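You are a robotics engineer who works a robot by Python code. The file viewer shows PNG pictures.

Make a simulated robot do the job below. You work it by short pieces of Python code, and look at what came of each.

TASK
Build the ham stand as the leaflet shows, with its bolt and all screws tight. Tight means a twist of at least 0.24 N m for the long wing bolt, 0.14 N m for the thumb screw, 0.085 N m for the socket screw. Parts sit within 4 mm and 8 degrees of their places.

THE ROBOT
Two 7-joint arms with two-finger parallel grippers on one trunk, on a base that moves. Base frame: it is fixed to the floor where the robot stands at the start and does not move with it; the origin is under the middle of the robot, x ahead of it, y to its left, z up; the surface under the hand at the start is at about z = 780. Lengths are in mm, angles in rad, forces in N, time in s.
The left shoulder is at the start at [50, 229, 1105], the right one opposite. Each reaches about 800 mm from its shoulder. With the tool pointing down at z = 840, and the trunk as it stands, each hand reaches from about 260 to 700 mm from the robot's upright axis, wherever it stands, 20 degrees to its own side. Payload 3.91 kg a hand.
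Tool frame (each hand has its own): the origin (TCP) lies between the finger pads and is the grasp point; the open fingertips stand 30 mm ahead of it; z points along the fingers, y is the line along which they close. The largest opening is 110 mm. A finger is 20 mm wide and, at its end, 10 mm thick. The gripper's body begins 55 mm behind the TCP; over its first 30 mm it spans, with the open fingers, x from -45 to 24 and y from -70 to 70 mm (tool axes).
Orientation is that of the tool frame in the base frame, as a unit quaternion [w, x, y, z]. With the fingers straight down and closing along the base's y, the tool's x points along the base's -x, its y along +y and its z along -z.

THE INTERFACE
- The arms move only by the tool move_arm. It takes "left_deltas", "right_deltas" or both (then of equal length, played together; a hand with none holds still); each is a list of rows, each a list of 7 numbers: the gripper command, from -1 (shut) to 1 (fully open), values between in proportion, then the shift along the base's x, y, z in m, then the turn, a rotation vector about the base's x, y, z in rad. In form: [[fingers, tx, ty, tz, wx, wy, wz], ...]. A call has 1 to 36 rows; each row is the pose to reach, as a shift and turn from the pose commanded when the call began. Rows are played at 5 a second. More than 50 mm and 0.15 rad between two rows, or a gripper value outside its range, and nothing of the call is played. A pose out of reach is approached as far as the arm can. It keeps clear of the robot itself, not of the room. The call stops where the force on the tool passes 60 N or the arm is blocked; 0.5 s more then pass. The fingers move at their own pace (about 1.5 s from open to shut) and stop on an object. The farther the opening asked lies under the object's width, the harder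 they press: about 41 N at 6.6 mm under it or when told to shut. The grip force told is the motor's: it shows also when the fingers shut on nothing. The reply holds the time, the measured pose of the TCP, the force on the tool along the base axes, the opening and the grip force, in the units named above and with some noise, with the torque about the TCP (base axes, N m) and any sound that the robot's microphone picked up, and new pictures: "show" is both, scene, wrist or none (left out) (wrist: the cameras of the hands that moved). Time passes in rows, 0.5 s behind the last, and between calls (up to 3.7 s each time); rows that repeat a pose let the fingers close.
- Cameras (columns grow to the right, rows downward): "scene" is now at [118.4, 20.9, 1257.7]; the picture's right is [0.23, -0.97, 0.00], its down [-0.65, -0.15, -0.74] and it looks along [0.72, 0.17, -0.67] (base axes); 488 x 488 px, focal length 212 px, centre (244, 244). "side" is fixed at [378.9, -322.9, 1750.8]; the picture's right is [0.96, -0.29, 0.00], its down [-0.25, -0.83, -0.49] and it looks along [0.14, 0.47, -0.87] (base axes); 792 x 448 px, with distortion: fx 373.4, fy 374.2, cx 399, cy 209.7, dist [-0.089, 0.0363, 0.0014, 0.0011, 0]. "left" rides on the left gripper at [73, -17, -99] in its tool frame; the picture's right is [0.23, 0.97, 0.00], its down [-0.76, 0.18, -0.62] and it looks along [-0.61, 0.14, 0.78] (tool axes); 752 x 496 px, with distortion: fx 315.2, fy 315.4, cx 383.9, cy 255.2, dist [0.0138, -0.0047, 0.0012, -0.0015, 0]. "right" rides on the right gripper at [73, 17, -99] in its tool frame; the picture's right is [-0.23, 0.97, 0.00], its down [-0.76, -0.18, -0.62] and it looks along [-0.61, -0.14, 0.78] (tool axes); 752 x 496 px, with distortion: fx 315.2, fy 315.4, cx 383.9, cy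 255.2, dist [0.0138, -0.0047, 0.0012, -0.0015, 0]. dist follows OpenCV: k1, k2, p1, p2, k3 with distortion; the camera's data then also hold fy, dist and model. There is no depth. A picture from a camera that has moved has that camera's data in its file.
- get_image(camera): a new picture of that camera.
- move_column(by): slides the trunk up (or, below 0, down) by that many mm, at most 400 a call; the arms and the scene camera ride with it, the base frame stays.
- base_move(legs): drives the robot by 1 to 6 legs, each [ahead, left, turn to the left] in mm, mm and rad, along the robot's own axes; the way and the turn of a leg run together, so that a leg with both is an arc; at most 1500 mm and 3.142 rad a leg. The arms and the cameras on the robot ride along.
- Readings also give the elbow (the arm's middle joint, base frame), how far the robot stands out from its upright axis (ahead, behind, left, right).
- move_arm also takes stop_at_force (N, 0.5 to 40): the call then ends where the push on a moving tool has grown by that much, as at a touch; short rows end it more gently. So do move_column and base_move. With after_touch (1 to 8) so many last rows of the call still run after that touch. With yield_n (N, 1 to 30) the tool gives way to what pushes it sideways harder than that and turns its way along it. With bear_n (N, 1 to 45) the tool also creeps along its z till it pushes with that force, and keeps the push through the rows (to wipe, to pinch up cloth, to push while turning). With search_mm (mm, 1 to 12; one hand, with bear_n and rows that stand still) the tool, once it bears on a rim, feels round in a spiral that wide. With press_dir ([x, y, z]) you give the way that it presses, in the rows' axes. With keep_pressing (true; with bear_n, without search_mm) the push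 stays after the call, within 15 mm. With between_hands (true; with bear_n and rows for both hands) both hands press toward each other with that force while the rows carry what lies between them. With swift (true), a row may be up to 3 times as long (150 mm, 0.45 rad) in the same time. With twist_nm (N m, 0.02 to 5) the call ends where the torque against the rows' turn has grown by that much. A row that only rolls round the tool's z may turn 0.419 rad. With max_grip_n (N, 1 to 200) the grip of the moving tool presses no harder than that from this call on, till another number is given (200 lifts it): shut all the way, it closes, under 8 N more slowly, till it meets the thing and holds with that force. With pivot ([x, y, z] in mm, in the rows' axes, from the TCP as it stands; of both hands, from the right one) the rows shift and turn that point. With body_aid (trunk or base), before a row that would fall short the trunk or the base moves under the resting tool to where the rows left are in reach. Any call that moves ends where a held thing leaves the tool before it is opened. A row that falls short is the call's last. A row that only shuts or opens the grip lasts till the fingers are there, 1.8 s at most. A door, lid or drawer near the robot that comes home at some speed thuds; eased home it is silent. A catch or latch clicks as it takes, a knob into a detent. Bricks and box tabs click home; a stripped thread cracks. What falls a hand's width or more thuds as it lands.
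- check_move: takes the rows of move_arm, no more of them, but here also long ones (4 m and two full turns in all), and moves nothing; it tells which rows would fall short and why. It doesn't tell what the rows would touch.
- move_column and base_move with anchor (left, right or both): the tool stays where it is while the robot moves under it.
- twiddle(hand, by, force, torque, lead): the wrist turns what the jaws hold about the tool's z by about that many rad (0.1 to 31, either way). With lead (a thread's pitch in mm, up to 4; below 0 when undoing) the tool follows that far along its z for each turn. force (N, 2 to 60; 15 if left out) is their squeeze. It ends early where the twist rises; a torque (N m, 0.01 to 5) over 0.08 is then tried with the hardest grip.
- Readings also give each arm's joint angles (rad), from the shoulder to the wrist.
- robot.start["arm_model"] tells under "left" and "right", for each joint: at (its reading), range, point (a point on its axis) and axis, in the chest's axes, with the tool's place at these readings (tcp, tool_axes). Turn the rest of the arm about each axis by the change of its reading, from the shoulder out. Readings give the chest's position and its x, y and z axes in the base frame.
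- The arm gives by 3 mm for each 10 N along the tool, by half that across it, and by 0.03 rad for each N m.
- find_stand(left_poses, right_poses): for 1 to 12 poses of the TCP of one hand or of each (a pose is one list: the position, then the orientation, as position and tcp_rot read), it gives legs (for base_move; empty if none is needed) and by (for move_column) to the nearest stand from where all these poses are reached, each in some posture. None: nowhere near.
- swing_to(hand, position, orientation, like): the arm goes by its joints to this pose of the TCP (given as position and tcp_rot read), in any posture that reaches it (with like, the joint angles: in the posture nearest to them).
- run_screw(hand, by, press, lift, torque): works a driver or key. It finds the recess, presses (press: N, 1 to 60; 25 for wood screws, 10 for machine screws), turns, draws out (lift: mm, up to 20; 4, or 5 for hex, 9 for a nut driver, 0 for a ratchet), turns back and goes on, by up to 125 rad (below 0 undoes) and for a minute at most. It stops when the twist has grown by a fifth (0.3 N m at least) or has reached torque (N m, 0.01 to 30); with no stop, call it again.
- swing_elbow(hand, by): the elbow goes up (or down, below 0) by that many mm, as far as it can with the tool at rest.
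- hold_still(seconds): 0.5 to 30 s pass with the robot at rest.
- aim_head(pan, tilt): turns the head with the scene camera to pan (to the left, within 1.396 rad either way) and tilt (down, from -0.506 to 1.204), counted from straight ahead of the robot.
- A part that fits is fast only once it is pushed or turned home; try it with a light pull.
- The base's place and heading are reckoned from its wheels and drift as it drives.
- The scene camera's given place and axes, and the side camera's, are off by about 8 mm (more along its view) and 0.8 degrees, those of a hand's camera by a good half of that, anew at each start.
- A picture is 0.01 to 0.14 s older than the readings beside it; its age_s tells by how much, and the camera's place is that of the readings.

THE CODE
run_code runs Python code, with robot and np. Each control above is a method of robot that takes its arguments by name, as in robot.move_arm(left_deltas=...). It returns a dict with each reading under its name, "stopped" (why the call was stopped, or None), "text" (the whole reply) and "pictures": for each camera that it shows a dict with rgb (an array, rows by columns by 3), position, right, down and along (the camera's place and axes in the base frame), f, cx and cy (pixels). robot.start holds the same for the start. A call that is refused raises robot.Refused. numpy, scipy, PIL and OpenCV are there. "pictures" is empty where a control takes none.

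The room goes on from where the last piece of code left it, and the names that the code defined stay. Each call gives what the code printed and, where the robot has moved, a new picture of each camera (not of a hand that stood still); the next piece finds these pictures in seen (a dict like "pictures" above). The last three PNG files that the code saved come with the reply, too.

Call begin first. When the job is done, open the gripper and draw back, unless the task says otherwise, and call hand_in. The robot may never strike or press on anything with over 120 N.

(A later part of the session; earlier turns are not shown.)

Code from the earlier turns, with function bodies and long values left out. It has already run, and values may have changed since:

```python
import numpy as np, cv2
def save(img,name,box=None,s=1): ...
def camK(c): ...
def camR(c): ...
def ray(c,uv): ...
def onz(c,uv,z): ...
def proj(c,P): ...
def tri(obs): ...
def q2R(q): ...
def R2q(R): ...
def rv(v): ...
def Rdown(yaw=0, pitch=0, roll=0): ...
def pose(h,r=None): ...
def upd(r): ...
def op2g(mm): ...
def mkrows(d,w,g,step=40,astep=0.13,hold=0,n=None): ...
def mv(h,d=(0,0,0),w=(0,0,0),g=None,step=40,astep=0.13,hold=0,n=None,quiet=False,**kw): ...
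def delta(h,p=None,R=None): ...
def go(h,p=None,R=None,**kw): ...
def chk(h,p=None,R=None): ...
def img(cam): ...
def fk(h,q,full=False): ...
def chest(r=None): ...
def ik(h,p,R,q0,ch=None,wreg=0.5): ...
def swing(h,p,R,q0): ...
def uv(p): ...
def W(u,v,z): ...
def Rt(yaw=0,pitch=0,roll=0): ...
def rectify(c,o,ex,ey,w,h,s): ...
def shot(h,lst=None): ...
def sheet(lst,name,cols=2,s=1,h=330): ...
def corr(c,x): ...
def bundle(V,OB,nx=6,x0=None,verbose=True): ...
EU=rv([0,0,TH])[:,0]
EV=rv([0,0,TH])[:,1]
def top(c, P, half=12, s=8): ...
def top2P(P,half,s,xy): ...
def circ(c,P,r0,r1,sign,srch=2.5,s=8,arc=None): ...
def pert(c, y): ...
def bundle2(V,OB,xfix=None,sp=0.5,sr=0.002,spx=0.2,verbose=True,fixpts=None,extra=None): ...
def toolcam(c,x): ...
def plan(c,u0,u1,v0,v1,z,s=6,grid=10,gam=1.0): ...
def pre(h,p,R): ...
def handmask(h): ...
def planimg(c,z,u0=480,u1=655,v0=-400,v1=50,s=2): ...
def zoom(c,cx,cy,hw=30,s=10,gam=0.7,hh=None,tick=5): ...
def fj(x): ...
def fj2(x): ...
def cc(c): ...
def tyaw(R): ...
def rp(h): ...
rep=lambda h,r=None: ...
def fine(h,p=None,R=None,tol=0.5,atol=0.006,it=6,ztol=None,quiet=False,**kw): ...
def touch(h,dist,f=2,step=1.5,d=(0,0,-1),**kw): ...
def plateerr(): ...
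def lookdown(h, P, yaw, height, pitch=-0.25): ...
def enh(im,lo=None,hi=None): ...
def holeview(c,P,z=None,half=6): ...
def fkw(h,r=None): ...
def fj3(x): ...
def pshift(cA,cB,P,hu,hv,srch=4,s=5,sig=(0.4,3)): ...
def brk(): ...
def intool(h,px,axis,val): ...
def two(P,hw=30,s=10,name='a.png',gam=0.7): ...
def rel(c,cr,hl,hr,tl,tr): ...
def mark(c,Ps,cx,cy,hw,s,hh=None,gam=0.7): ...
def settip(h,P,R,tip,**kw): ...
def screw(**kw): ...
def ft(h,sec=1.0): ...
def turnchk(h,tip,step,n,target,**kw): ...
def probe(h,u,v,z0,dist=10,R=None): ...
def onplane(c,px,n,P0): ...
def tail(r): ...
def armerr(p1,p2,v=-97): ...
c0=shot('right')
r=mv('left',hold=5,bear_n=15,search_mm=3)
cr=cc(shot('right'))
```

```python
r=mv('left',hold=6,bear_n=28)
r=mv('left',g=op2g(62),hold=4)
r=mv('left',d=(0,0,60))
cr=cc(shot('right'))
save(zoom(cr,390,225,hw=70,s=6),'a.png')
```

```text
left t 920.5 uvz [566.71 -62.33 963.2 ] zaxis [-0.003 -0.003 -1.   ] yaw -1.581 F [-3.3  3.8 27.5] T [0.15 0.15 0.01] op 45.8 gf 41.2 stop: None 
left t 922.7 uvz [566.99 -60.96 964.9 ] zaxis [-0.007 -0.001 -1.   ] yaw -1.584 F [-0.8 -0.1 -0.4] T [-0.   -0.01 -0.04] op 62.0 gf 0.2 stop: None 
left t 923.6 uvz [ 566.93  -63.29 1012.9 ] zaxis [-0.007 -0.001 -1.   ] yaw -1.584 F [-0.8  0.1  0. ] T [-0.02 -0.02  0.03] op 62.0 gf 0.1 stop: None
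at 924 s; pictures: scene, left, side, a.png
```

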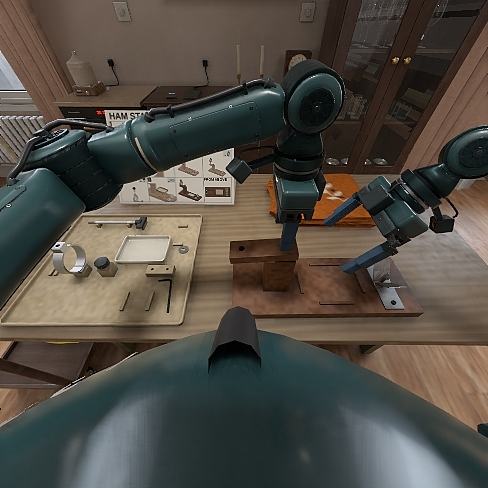

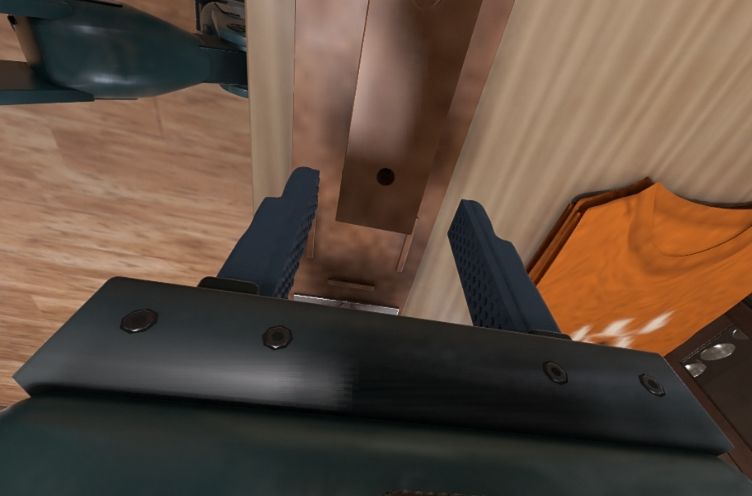

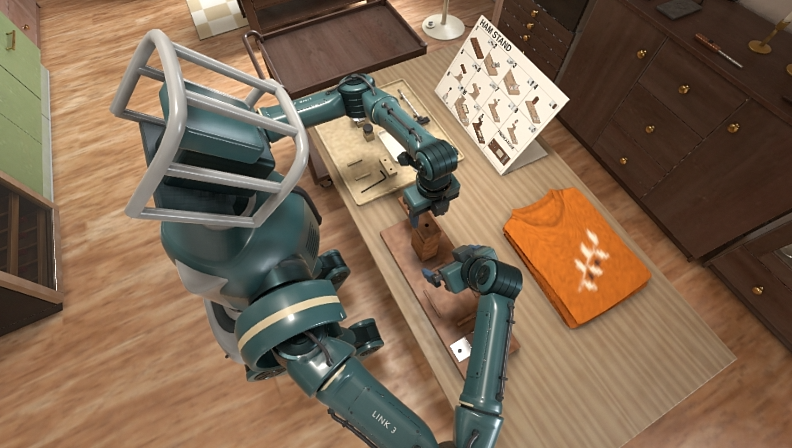

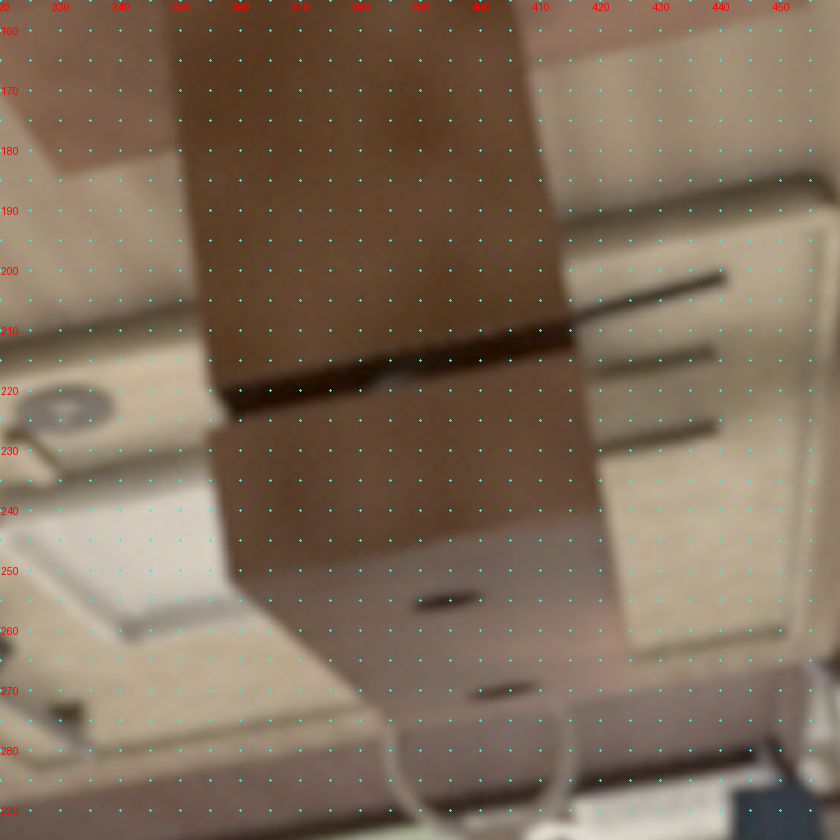

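```python
print(armerr((354.3,226.5),(416.7,213.5)))
r=robot.hold_still(seconds=3); upd(r)
cr=cc(shot('right'))
save(zoom(cr,390,225,hw=70,s=6),'a.png')
s=robot.get_image(camera='scene')
sc=s['pictures']['scene']
save(zoom(sc,268,262,hw=45,s=9),'b.png')
```

```text
[ 0.454 -1.5    5.957] width 46.259114953459516
[ 0.454 -1.5    5.957]
at 928 s; pictures: scene, side, a.png, b.png
```

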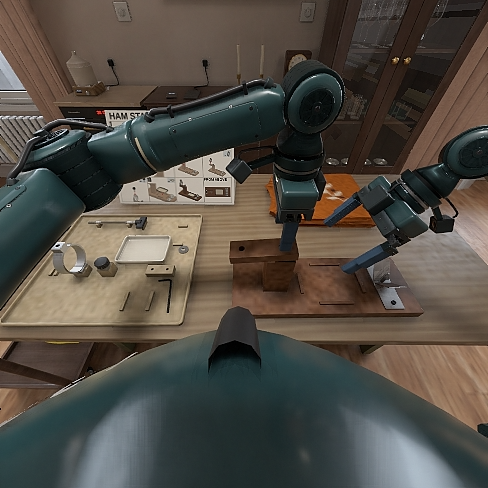

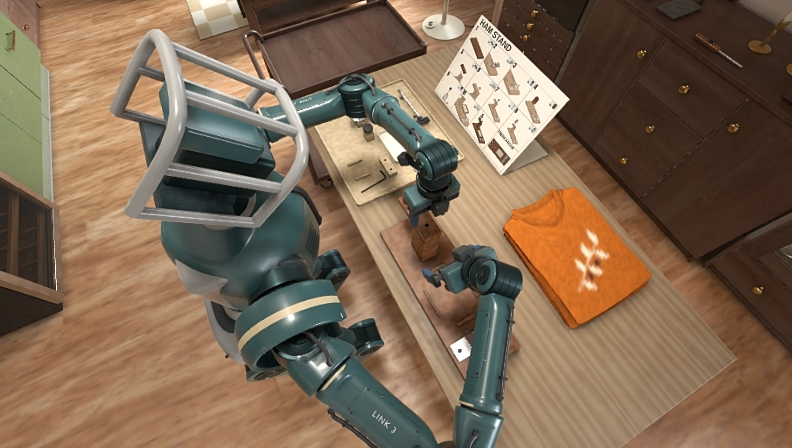

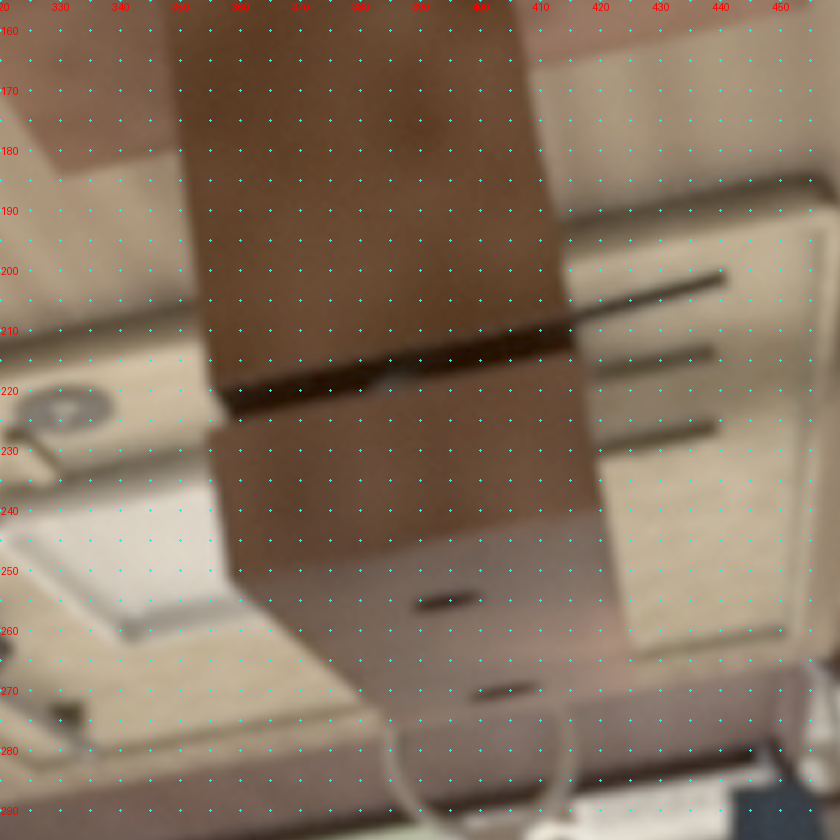

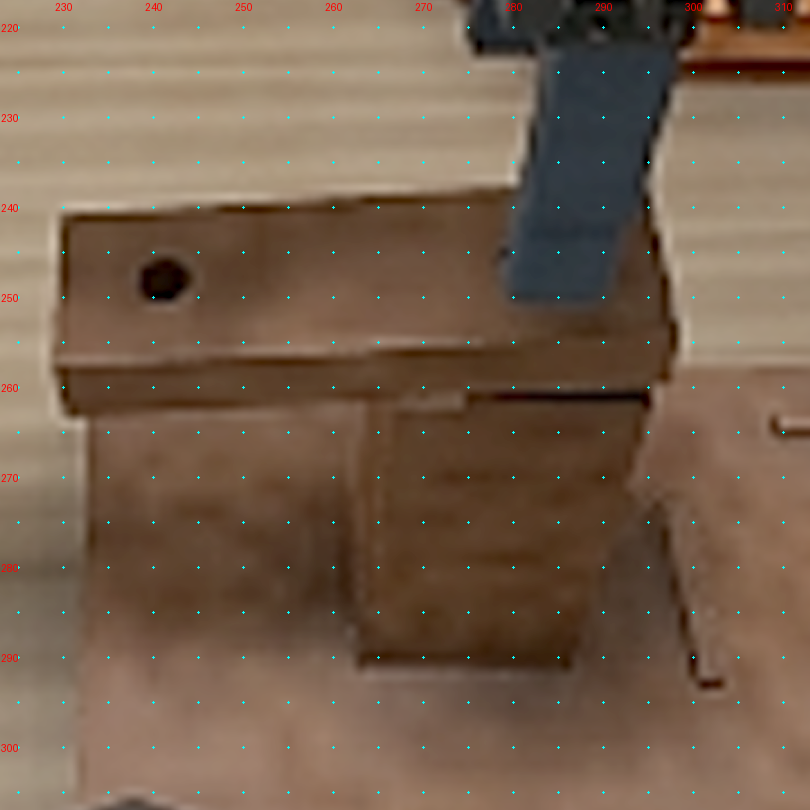

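```python
r=mv('left',d=(0,0,25))
r=go('left',W(690,150,1010),Rt(-np.pi/2,0),g=op2g(70))
r=go('left',W(697,185,890),Rt(-np.pi/2,0))
c=cc(shot('left'))
save(plan(c,640,770,130,260,787,s=7),'a.png')
```

```text
left t 928.2 uvz [ 567.87  -62.67 1036.3 ] zaxis [-0.007 -0.001 -1.   ] yaw -1.584 F [ 0.4 -0.8 -0.5] T [0.02 0.02 0.02] op 62.0 gf 0.0 stop: None 
left t 930.1 uvz [ 690.12  151.31 1007.1 ] zaxis [-0.001  0.002 -1.   ] yaw -1.568 F [-0.4 -0.1  0.1] T [ 0.03 -0.03  0.01] op 69.6 gf 0.0 stop: None 
left t 931.5 uvz [696.48 185.22 892.9 ] zaxis [-0.001  0.002 -1.   ] yaw -1.568 F [0.1 0.2 1.1] T [-0.02 -0.04 -0.02] op 69.6 gf 0.0 stop: None
at 932 s; pictures: scene, left, side, a.png
```

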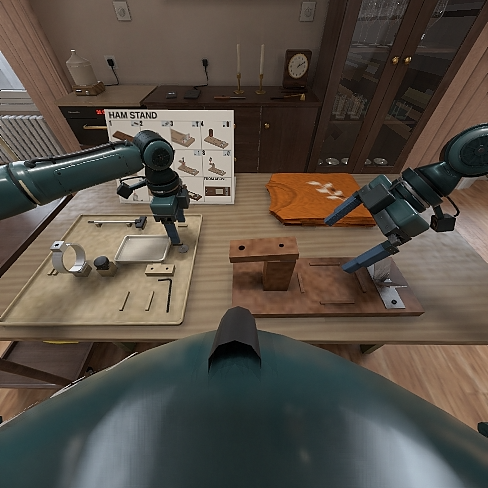

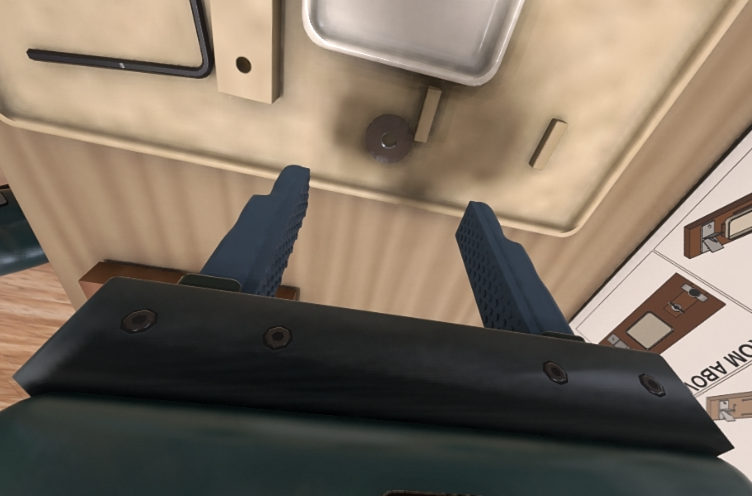

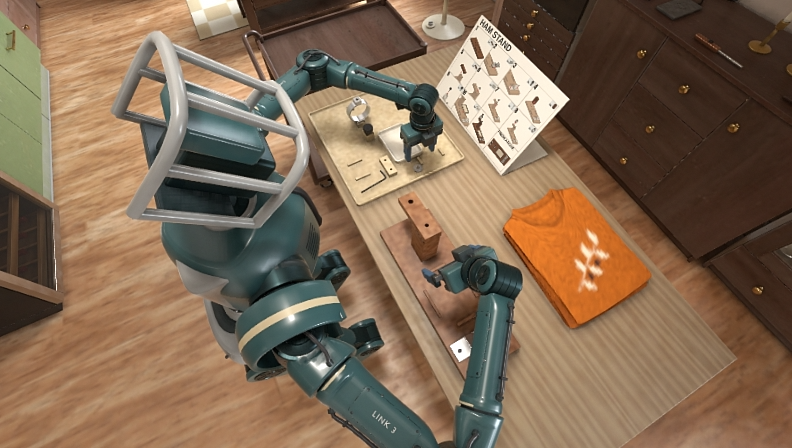

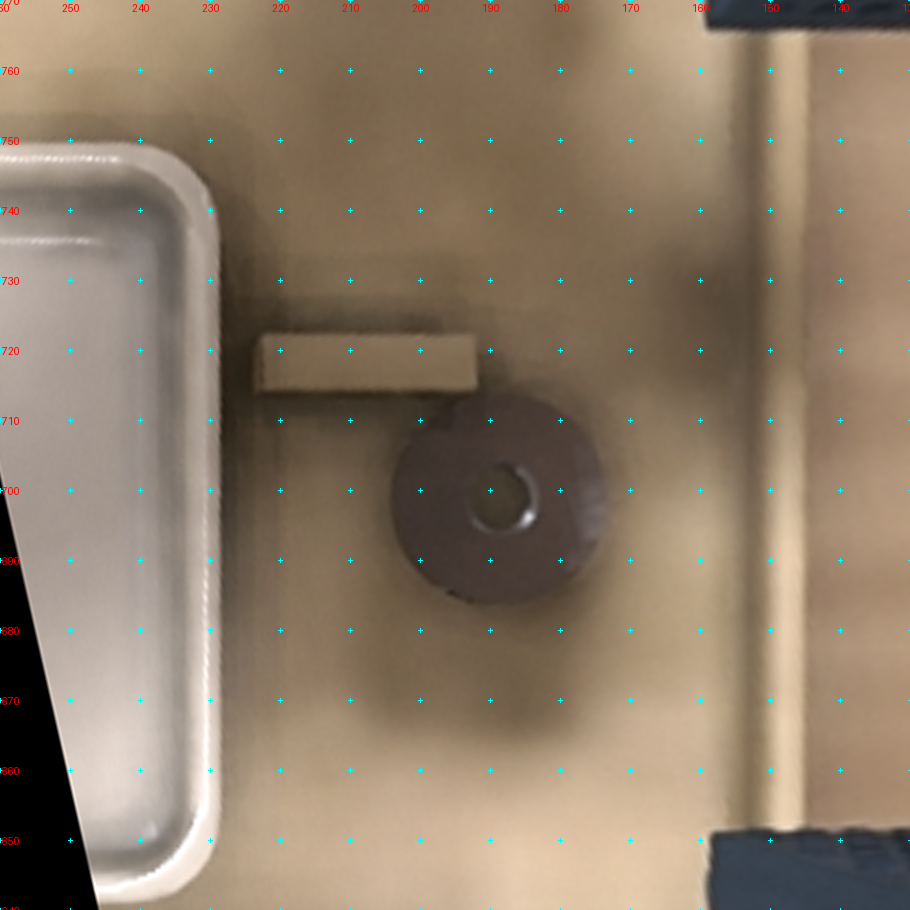

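```python
Rw=Rt(0.15,0)
r=go('left',W(698.9,188.8,880),Rw,g=op2g(41))
r=fine('left',W(698.9,188.8,830),Rw,tol=0.7)
c=cc(shot('left'))
save(plan(c,660,740,150,230,788,s=11),'a.png')
print(circ(c,W(698.9,188.8,788),12,18,1))
save(zoom(c,385,205,hw=90,s=5),'b.png')
```

```text
left t 935.2 uvz [700.18 188.35 879.3 ] zaxis [ 0.002  0.002 -1.   ] yaw 0.146 F [-0.7 -1.6  0.1] T [-0.02  0.02 -0.02] op 40.9 gf 0.1 stop: None 
left t 938.7 uvz [699.34 189.24 831.7 ] zaxis [-0.    -0.004 -1.   ] yaw 0.152 F [ 0.1 -0.2 -0.9] T [-0.   -0.01  0.02] op 40.9 gf 0.0 stop: None 
(array([647.484, 326.071, 788.   ]), np.float64(17.297385791903878), np.float64(1.0634873429851335))
at 939 s; pictures: scene, left, side, a.png, b.png
```

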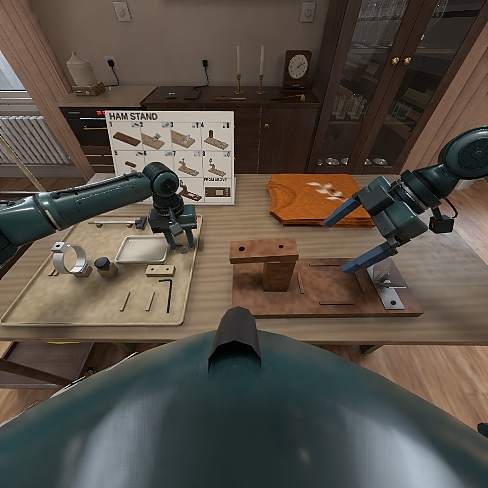

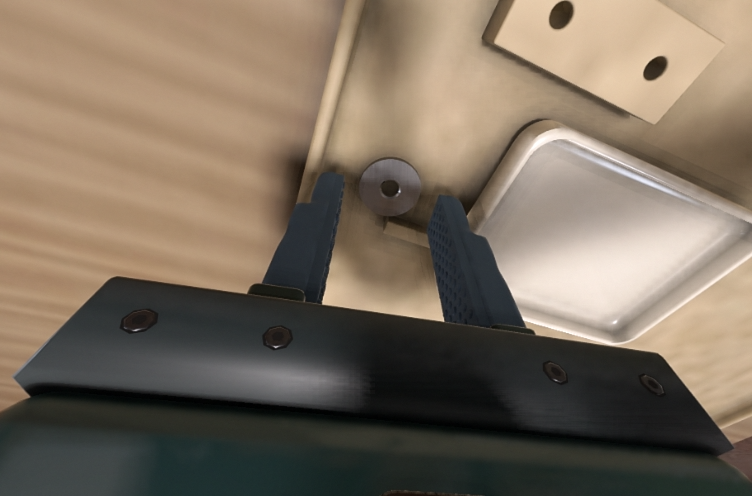

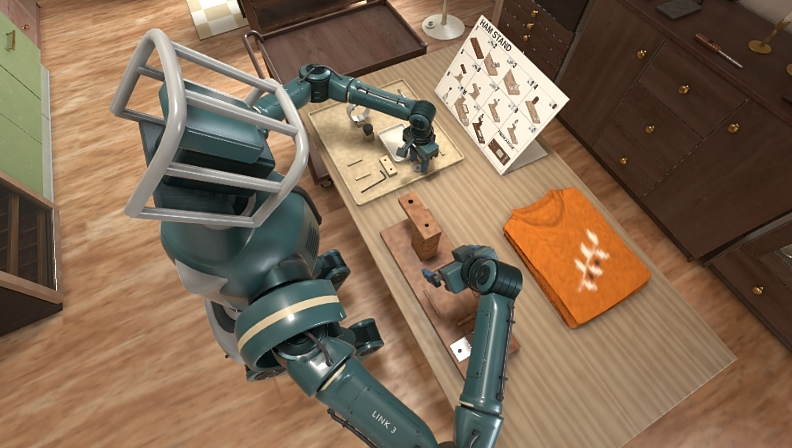

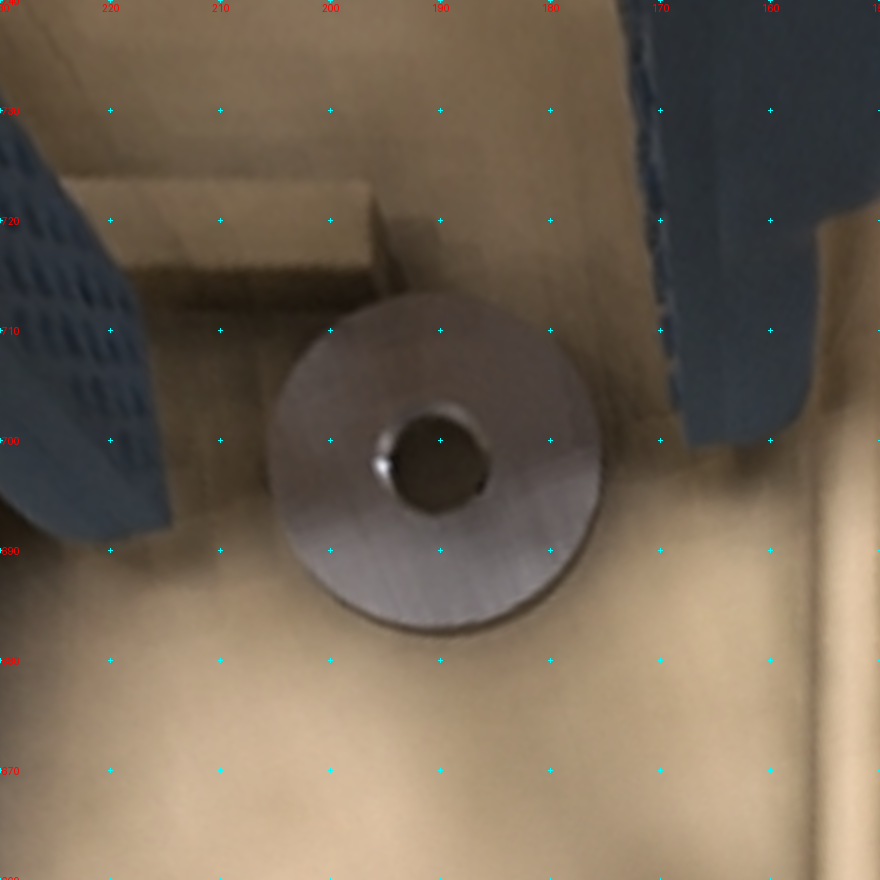

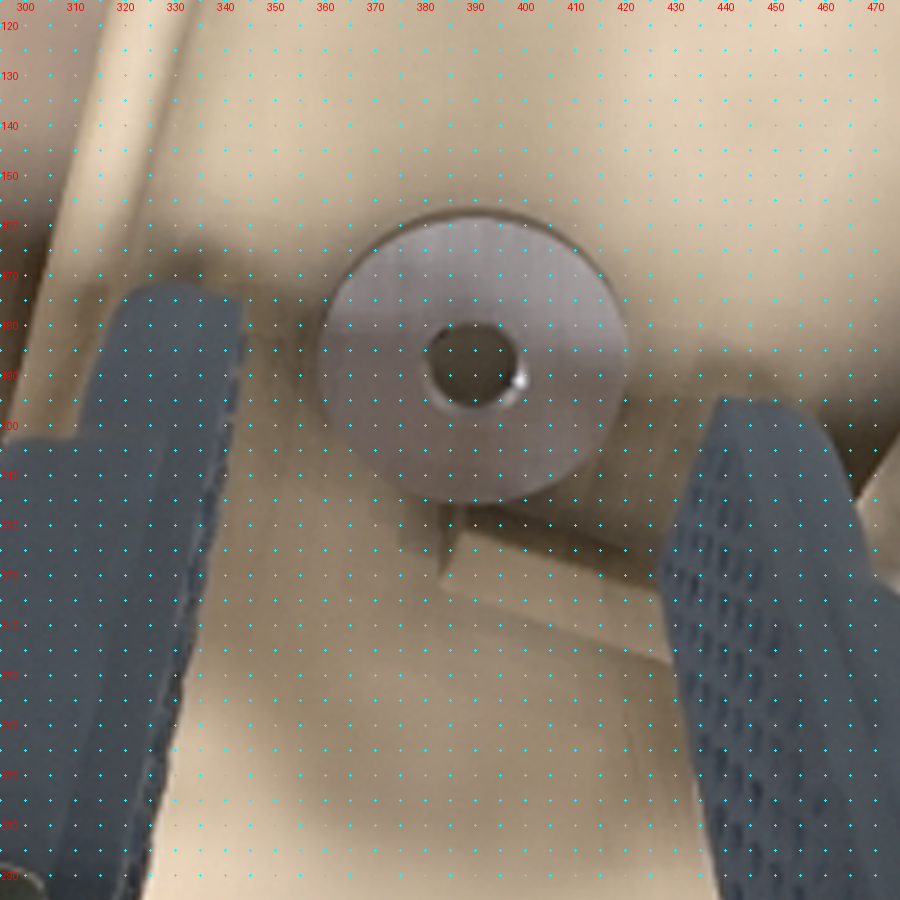

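```python
r=go('left',W(698.2,190.3,822),Rw)
r=touch('left',12,f=2,step=1.5)
r=mv('left',hold=4,bear_n=2)
c=cc(shot('left'))
print(intool('left',(389.5,187),2,28))
save(zoom(c,385,205,hw=90,s=5),'b.png')
```

```text
left t 939.8 uvz [696.47 190.22 821.2 ] zaxis [ 0.     0.004 -1.   ] yaw 0.152 F [ 0.1 -0.2 -0.5] T [-0.02 -0.01 -0.01] op 40.9 gf 0.0 stop: None 
left t 941.5 uvz [697.16 190.59 815.5 ] zaxis [ 0.     0.004 -1.   ] yaw 0.152 F [-0.8  0.3 -0.6] T [-0.03 -0.   -0.01] op 40.9 gf 0.1 stop: stopped in row 6 (left hand): the force on the tool changed by as much as was asked; the commanded pose now lies on the row's line, as far along as the tool got 
left t 942.8 uvz [698.76 188.43 816.4 ] zaxis [ 0.     0.002 -1.   ] yaw 0.152 F [-1.3  0.8  1.5] T [-0.03  0.01  0.  ] op 40.8 gf 0.1 stop: None 
[10.898 -1.756 28.   ]
at 943 s; pictures: scene, left, side, b.png
```

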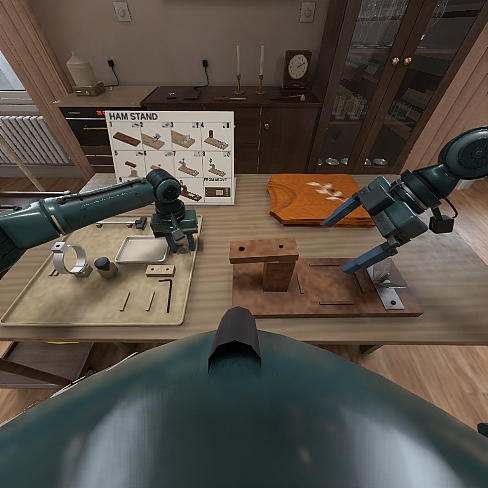

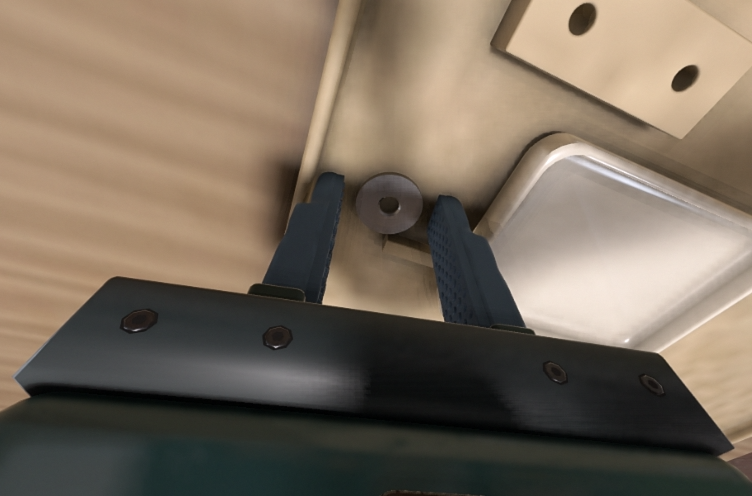

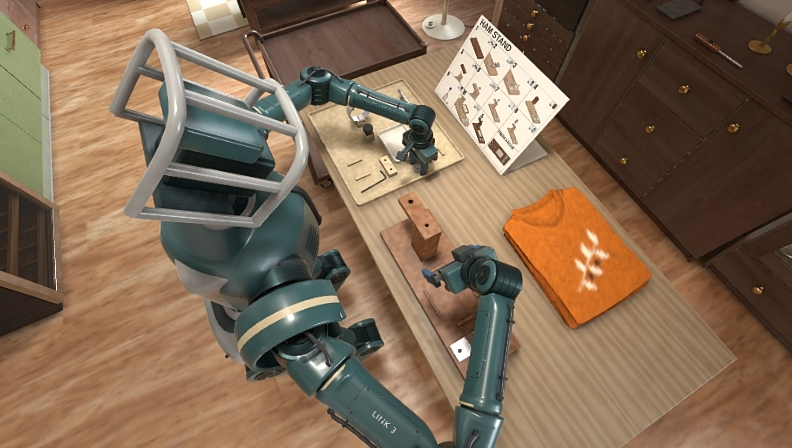

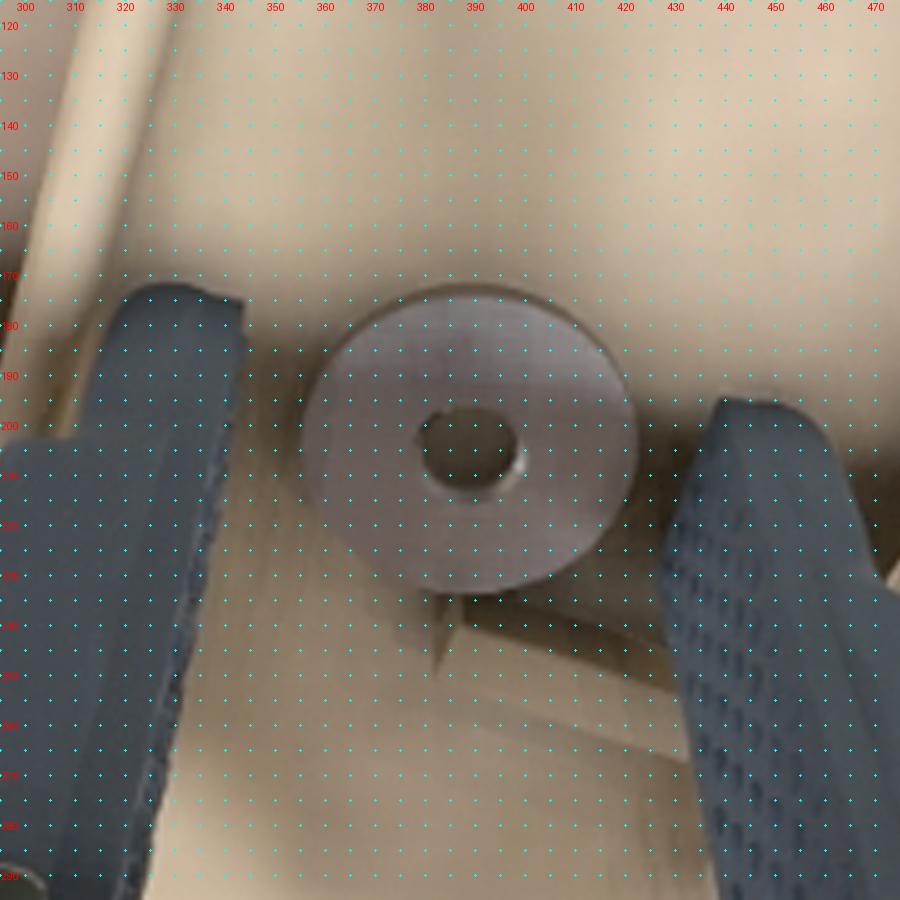

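```python
print(intool('left',(389,205),2,28))
r=mv('left',g=-1,hold=10,bear_n=1.5,max_grip_n=10)
c=cc(shot('left'))
save(zoom(c,385,205,hw=90,s=5),'b.png')
```

```text
[ 2.27   0.002 28.   ]
left t 947.0 uvz [697.96 188.49 816.4 ] zaxis [ 0.  0. -1.] yaw 0.148 F [0.9 0.3 0.5] T [-0.05  0.02  0.01] op 28.8 gf 10.3 stop: None
at 948 s; pictures: scene, left, side, b.png
```

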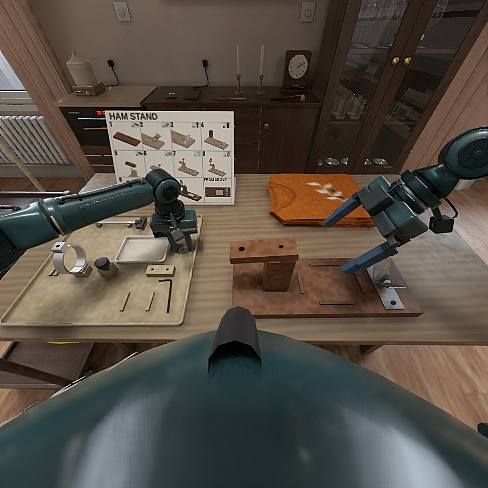

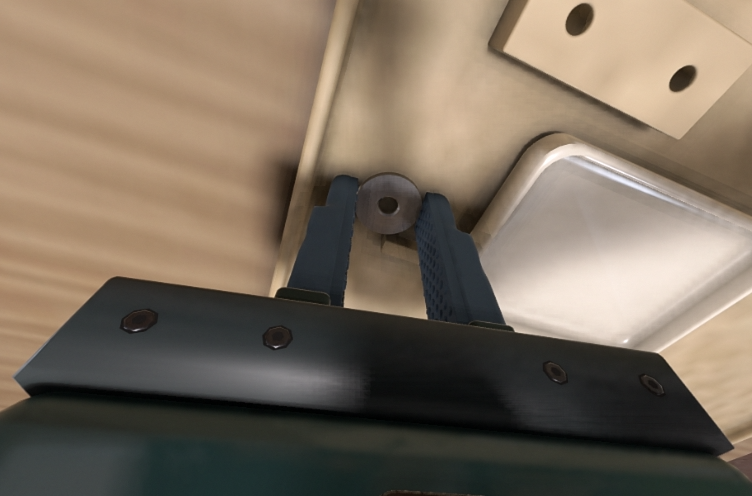

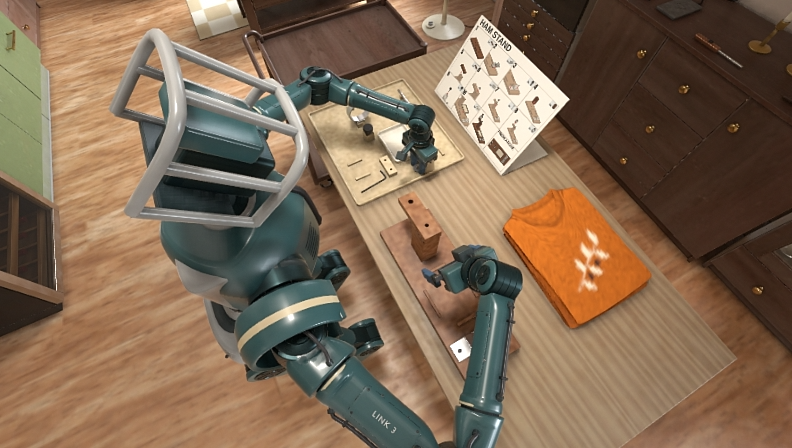

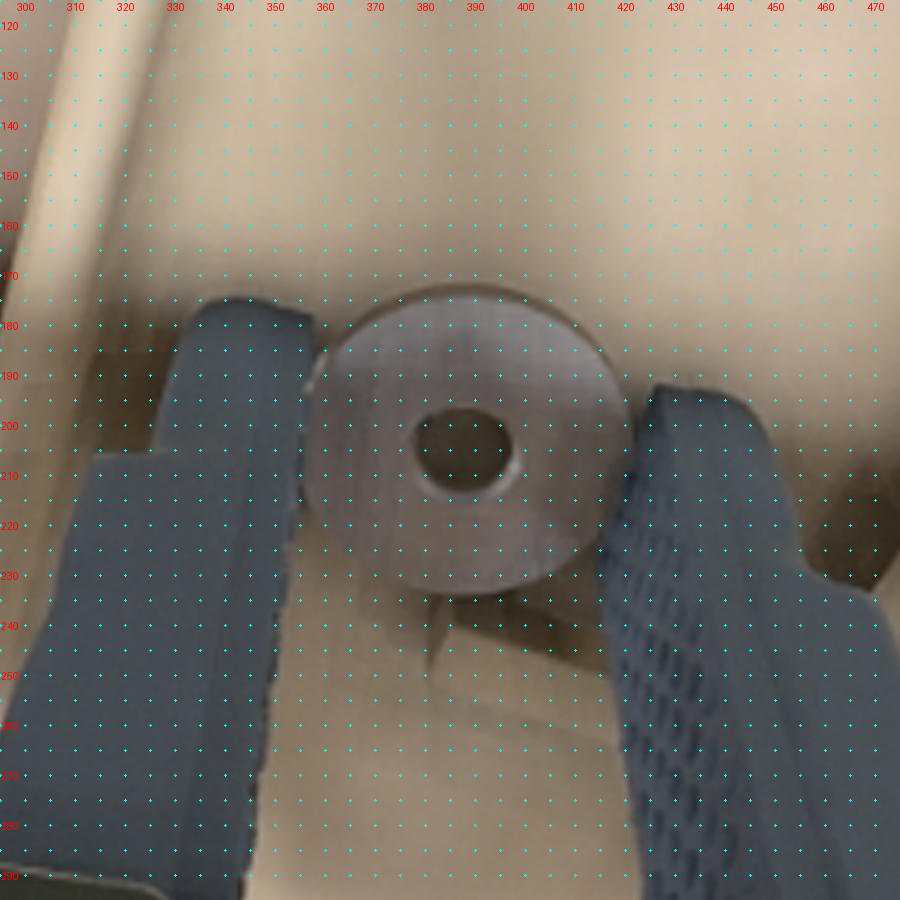

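```python
r=mv('left',d=(0,0,12),step=4)
c=cc(shot('left'))
save(zoom(c,385,205,hw=90,s=5),'b.png')
```

```text
left t 948.6 uvz [699.47 188.39 827.5 ] zaxis [ 0.  0. -1.] yaw 0.150 F [-0.  -0.7  0. ] T [-0.   -0.02  0.02] op 29.0 gf 10.4 stop: None
at 949 s; pictures: scene, left, side, b.png
```

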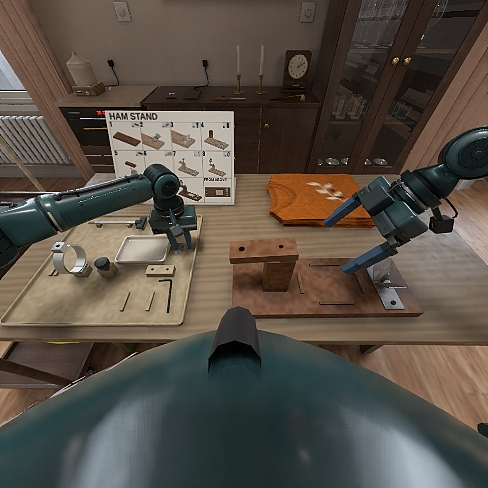

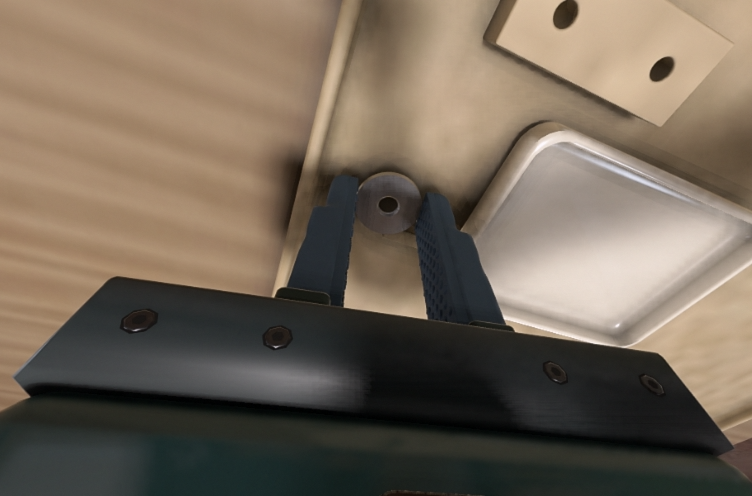

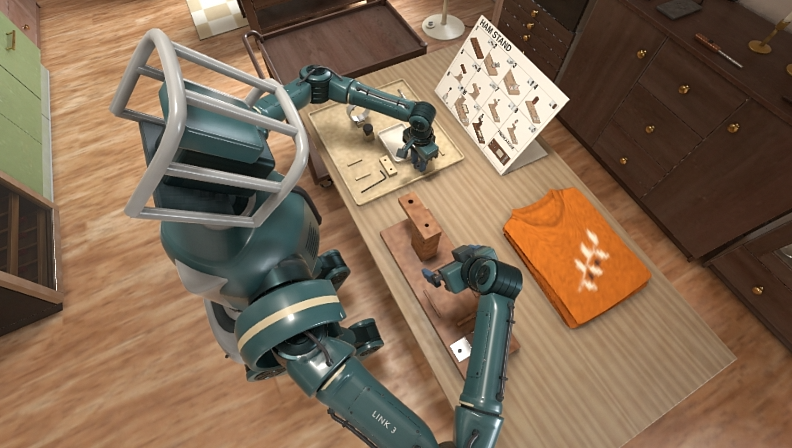

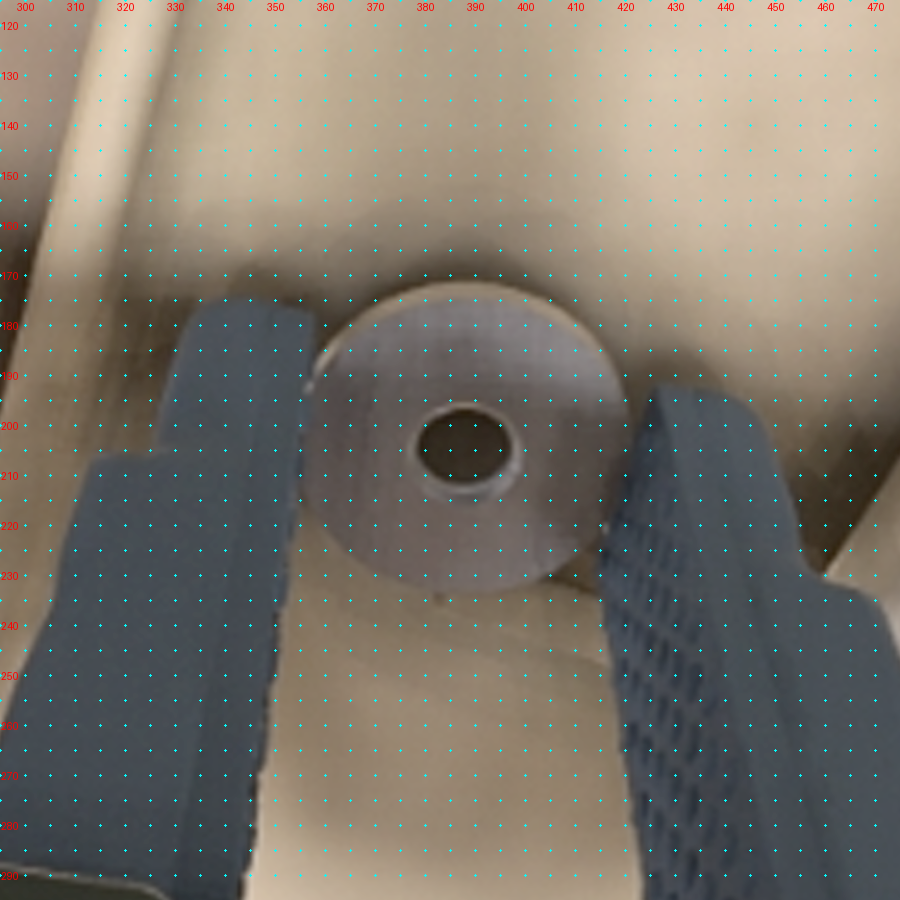

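```python
r=mv('left',d=(0,0,175),step=25)
Rw=Rt(-np.pi/2,0)
r=go('left',W(567.5,-20,1005),Rw,step=25,astep=0.1)
c=cc(shot('left'))
save(zoom(c,385,205,hw=90,s=5),'b.png')
r=go('left',W(567.5,-68,1003),Rw,step=20)
c=cc(shot('left')); cr=cc(shot('right'))
save(zoom(c,385,195,hw=60,s=7),'a.png')
save(zoom(cr,395,265,hw=50,s=9),'r.png')
```

```text
left t 950.9 uvz [ 697.79  189.65 1001.7 ] zaxis [ 0.  0. -1.] yaw 0.150 F [-0.5  0.7 -0.6] T [ 0.01 -0.   -0.03] op 28.8 gf 10.4 stop: None 
left t 955.0 uvz [ 569.67  -20.08 1006.5 ] zaxis [ 0.005  0.004 -1.   ] yaw -1.571 F [ 0.1 -0.  -0.8] T [ 0.02 -0.01  0.02] op 28.8 gf 10.9 stop: None 
left t 956.5 uvz [ 566.28  -68.98 1002.3 ] zaxis [-0.001 -0.006 -1.   ] yaw -1.568 F [ 0.  -0.4 -0.3] T [-0.05  0.   -0.01] op 28.8 gf 10.8 stop: None
at 957 s; pictures: scene, left, side, b.png, a.png, r.png
```

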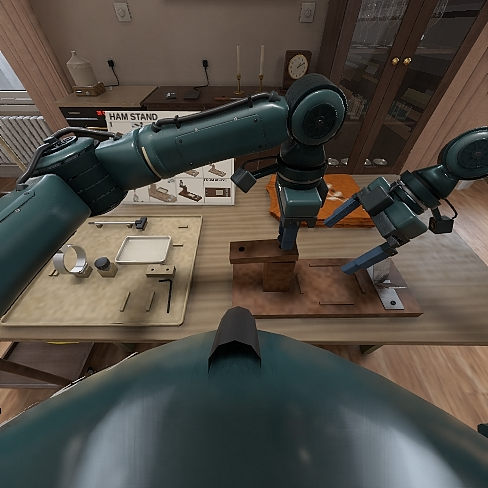

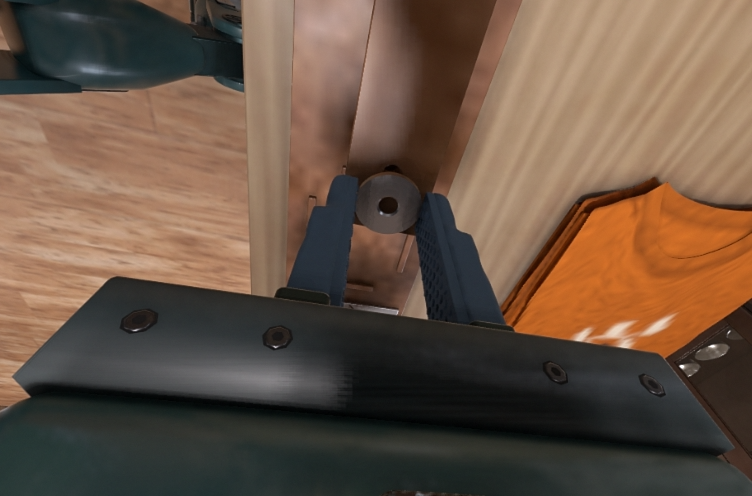

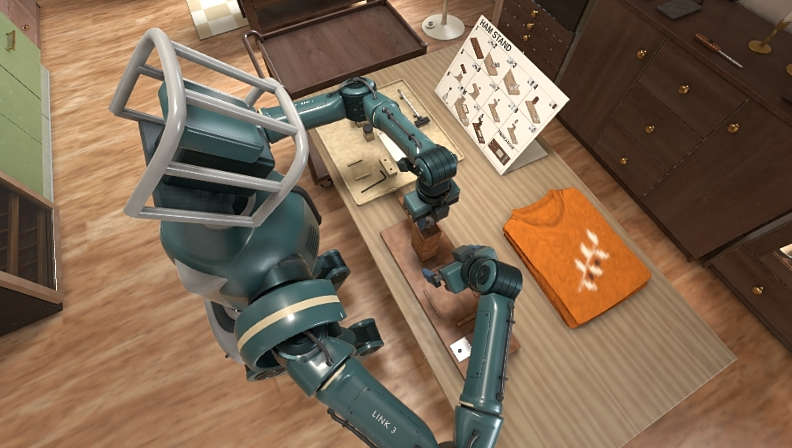

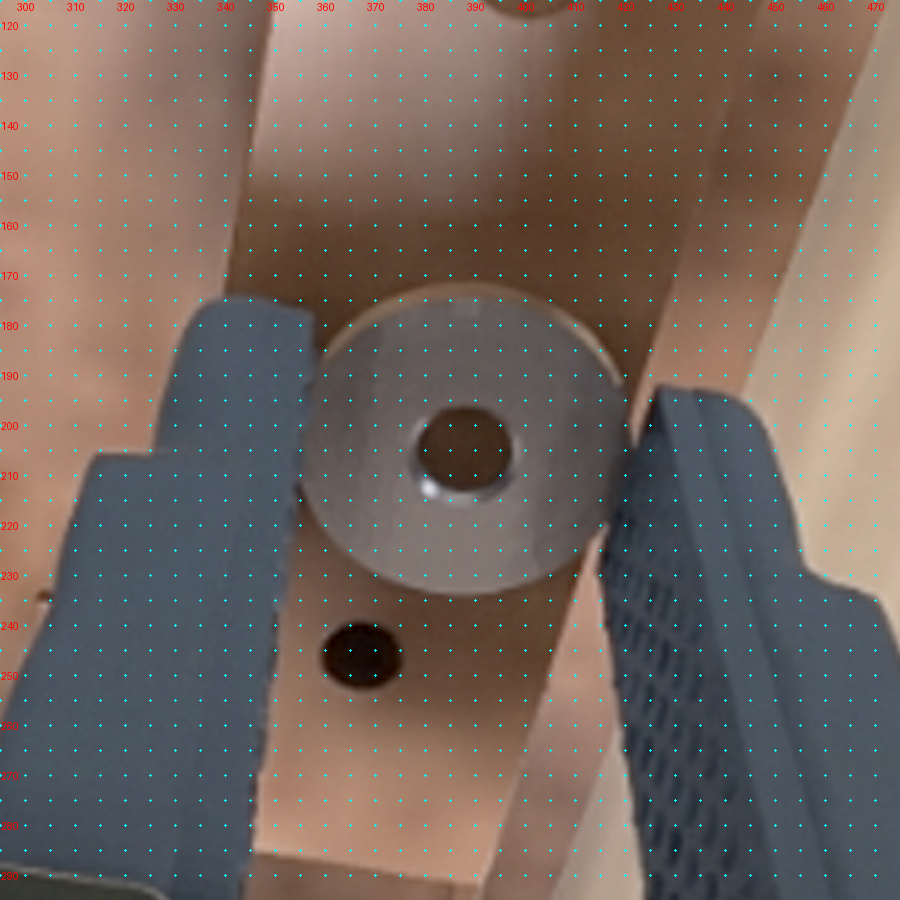

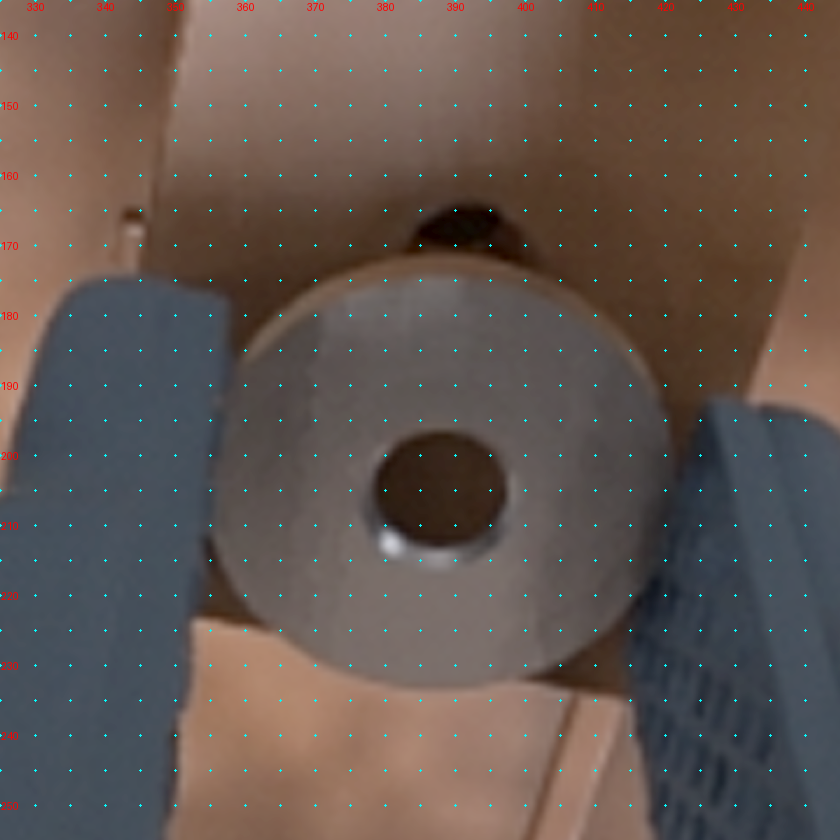

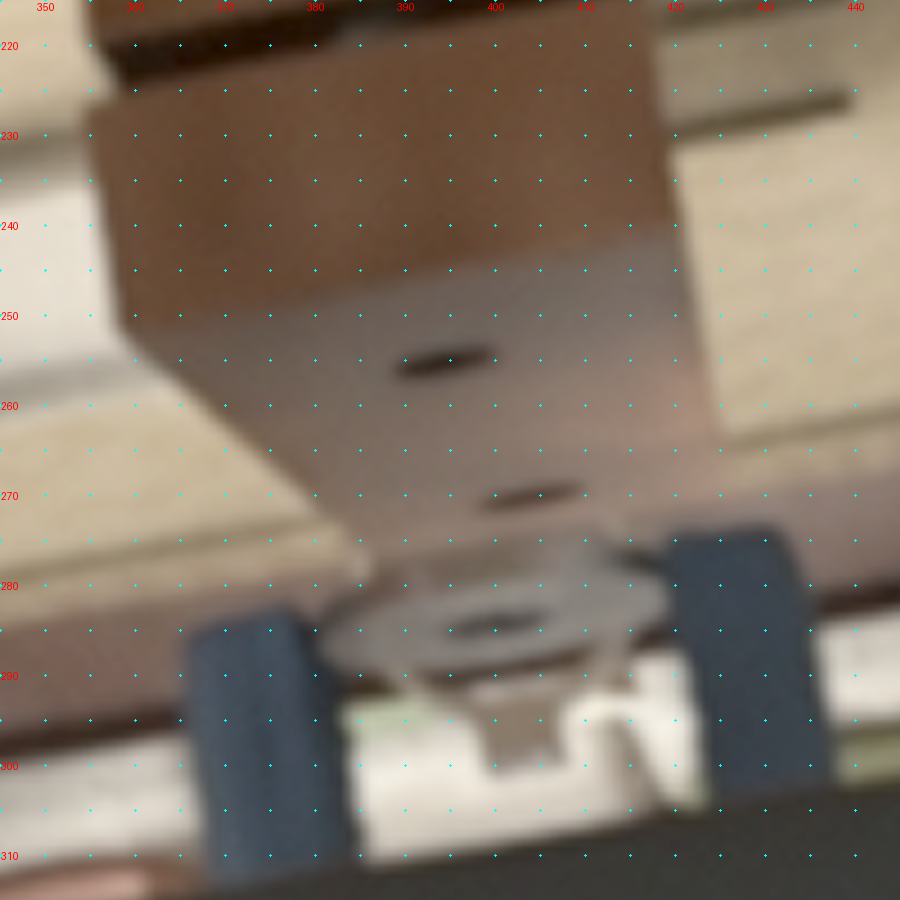

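```python
e=rel(c,cr,(390.7,171.8),(394.4,255.2),(387.5,205.8),(400.3,284.2))
print(e)
```

```text
hole [566.833 -64.184 949.145] [0.05, 0.05] tip [565.602 -69.36  974.541] [0.38, 0.38] tip-hole [-1.231 -5.176 25.396]
[  0.178   5.317 -25.396]
at 957 s; pictures: none, as the robot has not moved
```

```python
r=mv('left',d=EU*1.0+EV*3.8+np.array([0,0,-19.0]),step=8)
c=cc(shot('left')); cr=cc(shot('right'))
save(zoom(c,388,200,hw=40,s=11),'a.png')
save(zoom(cr,395,255,hw=45,s=10),'r.png')
```

```text
left t 958.4 uvz [566.94 -64.72 983.6 ] zaxis [-0.001 -0.006 -1.   ] yaw -1.571 F [-0.1 -0.4  0.4] T [-0.03 -0.03  0.01] op 28.9 gf 9.7 stop: None
at 959 s; pictures: scene, left, side, a.png, r.png
```

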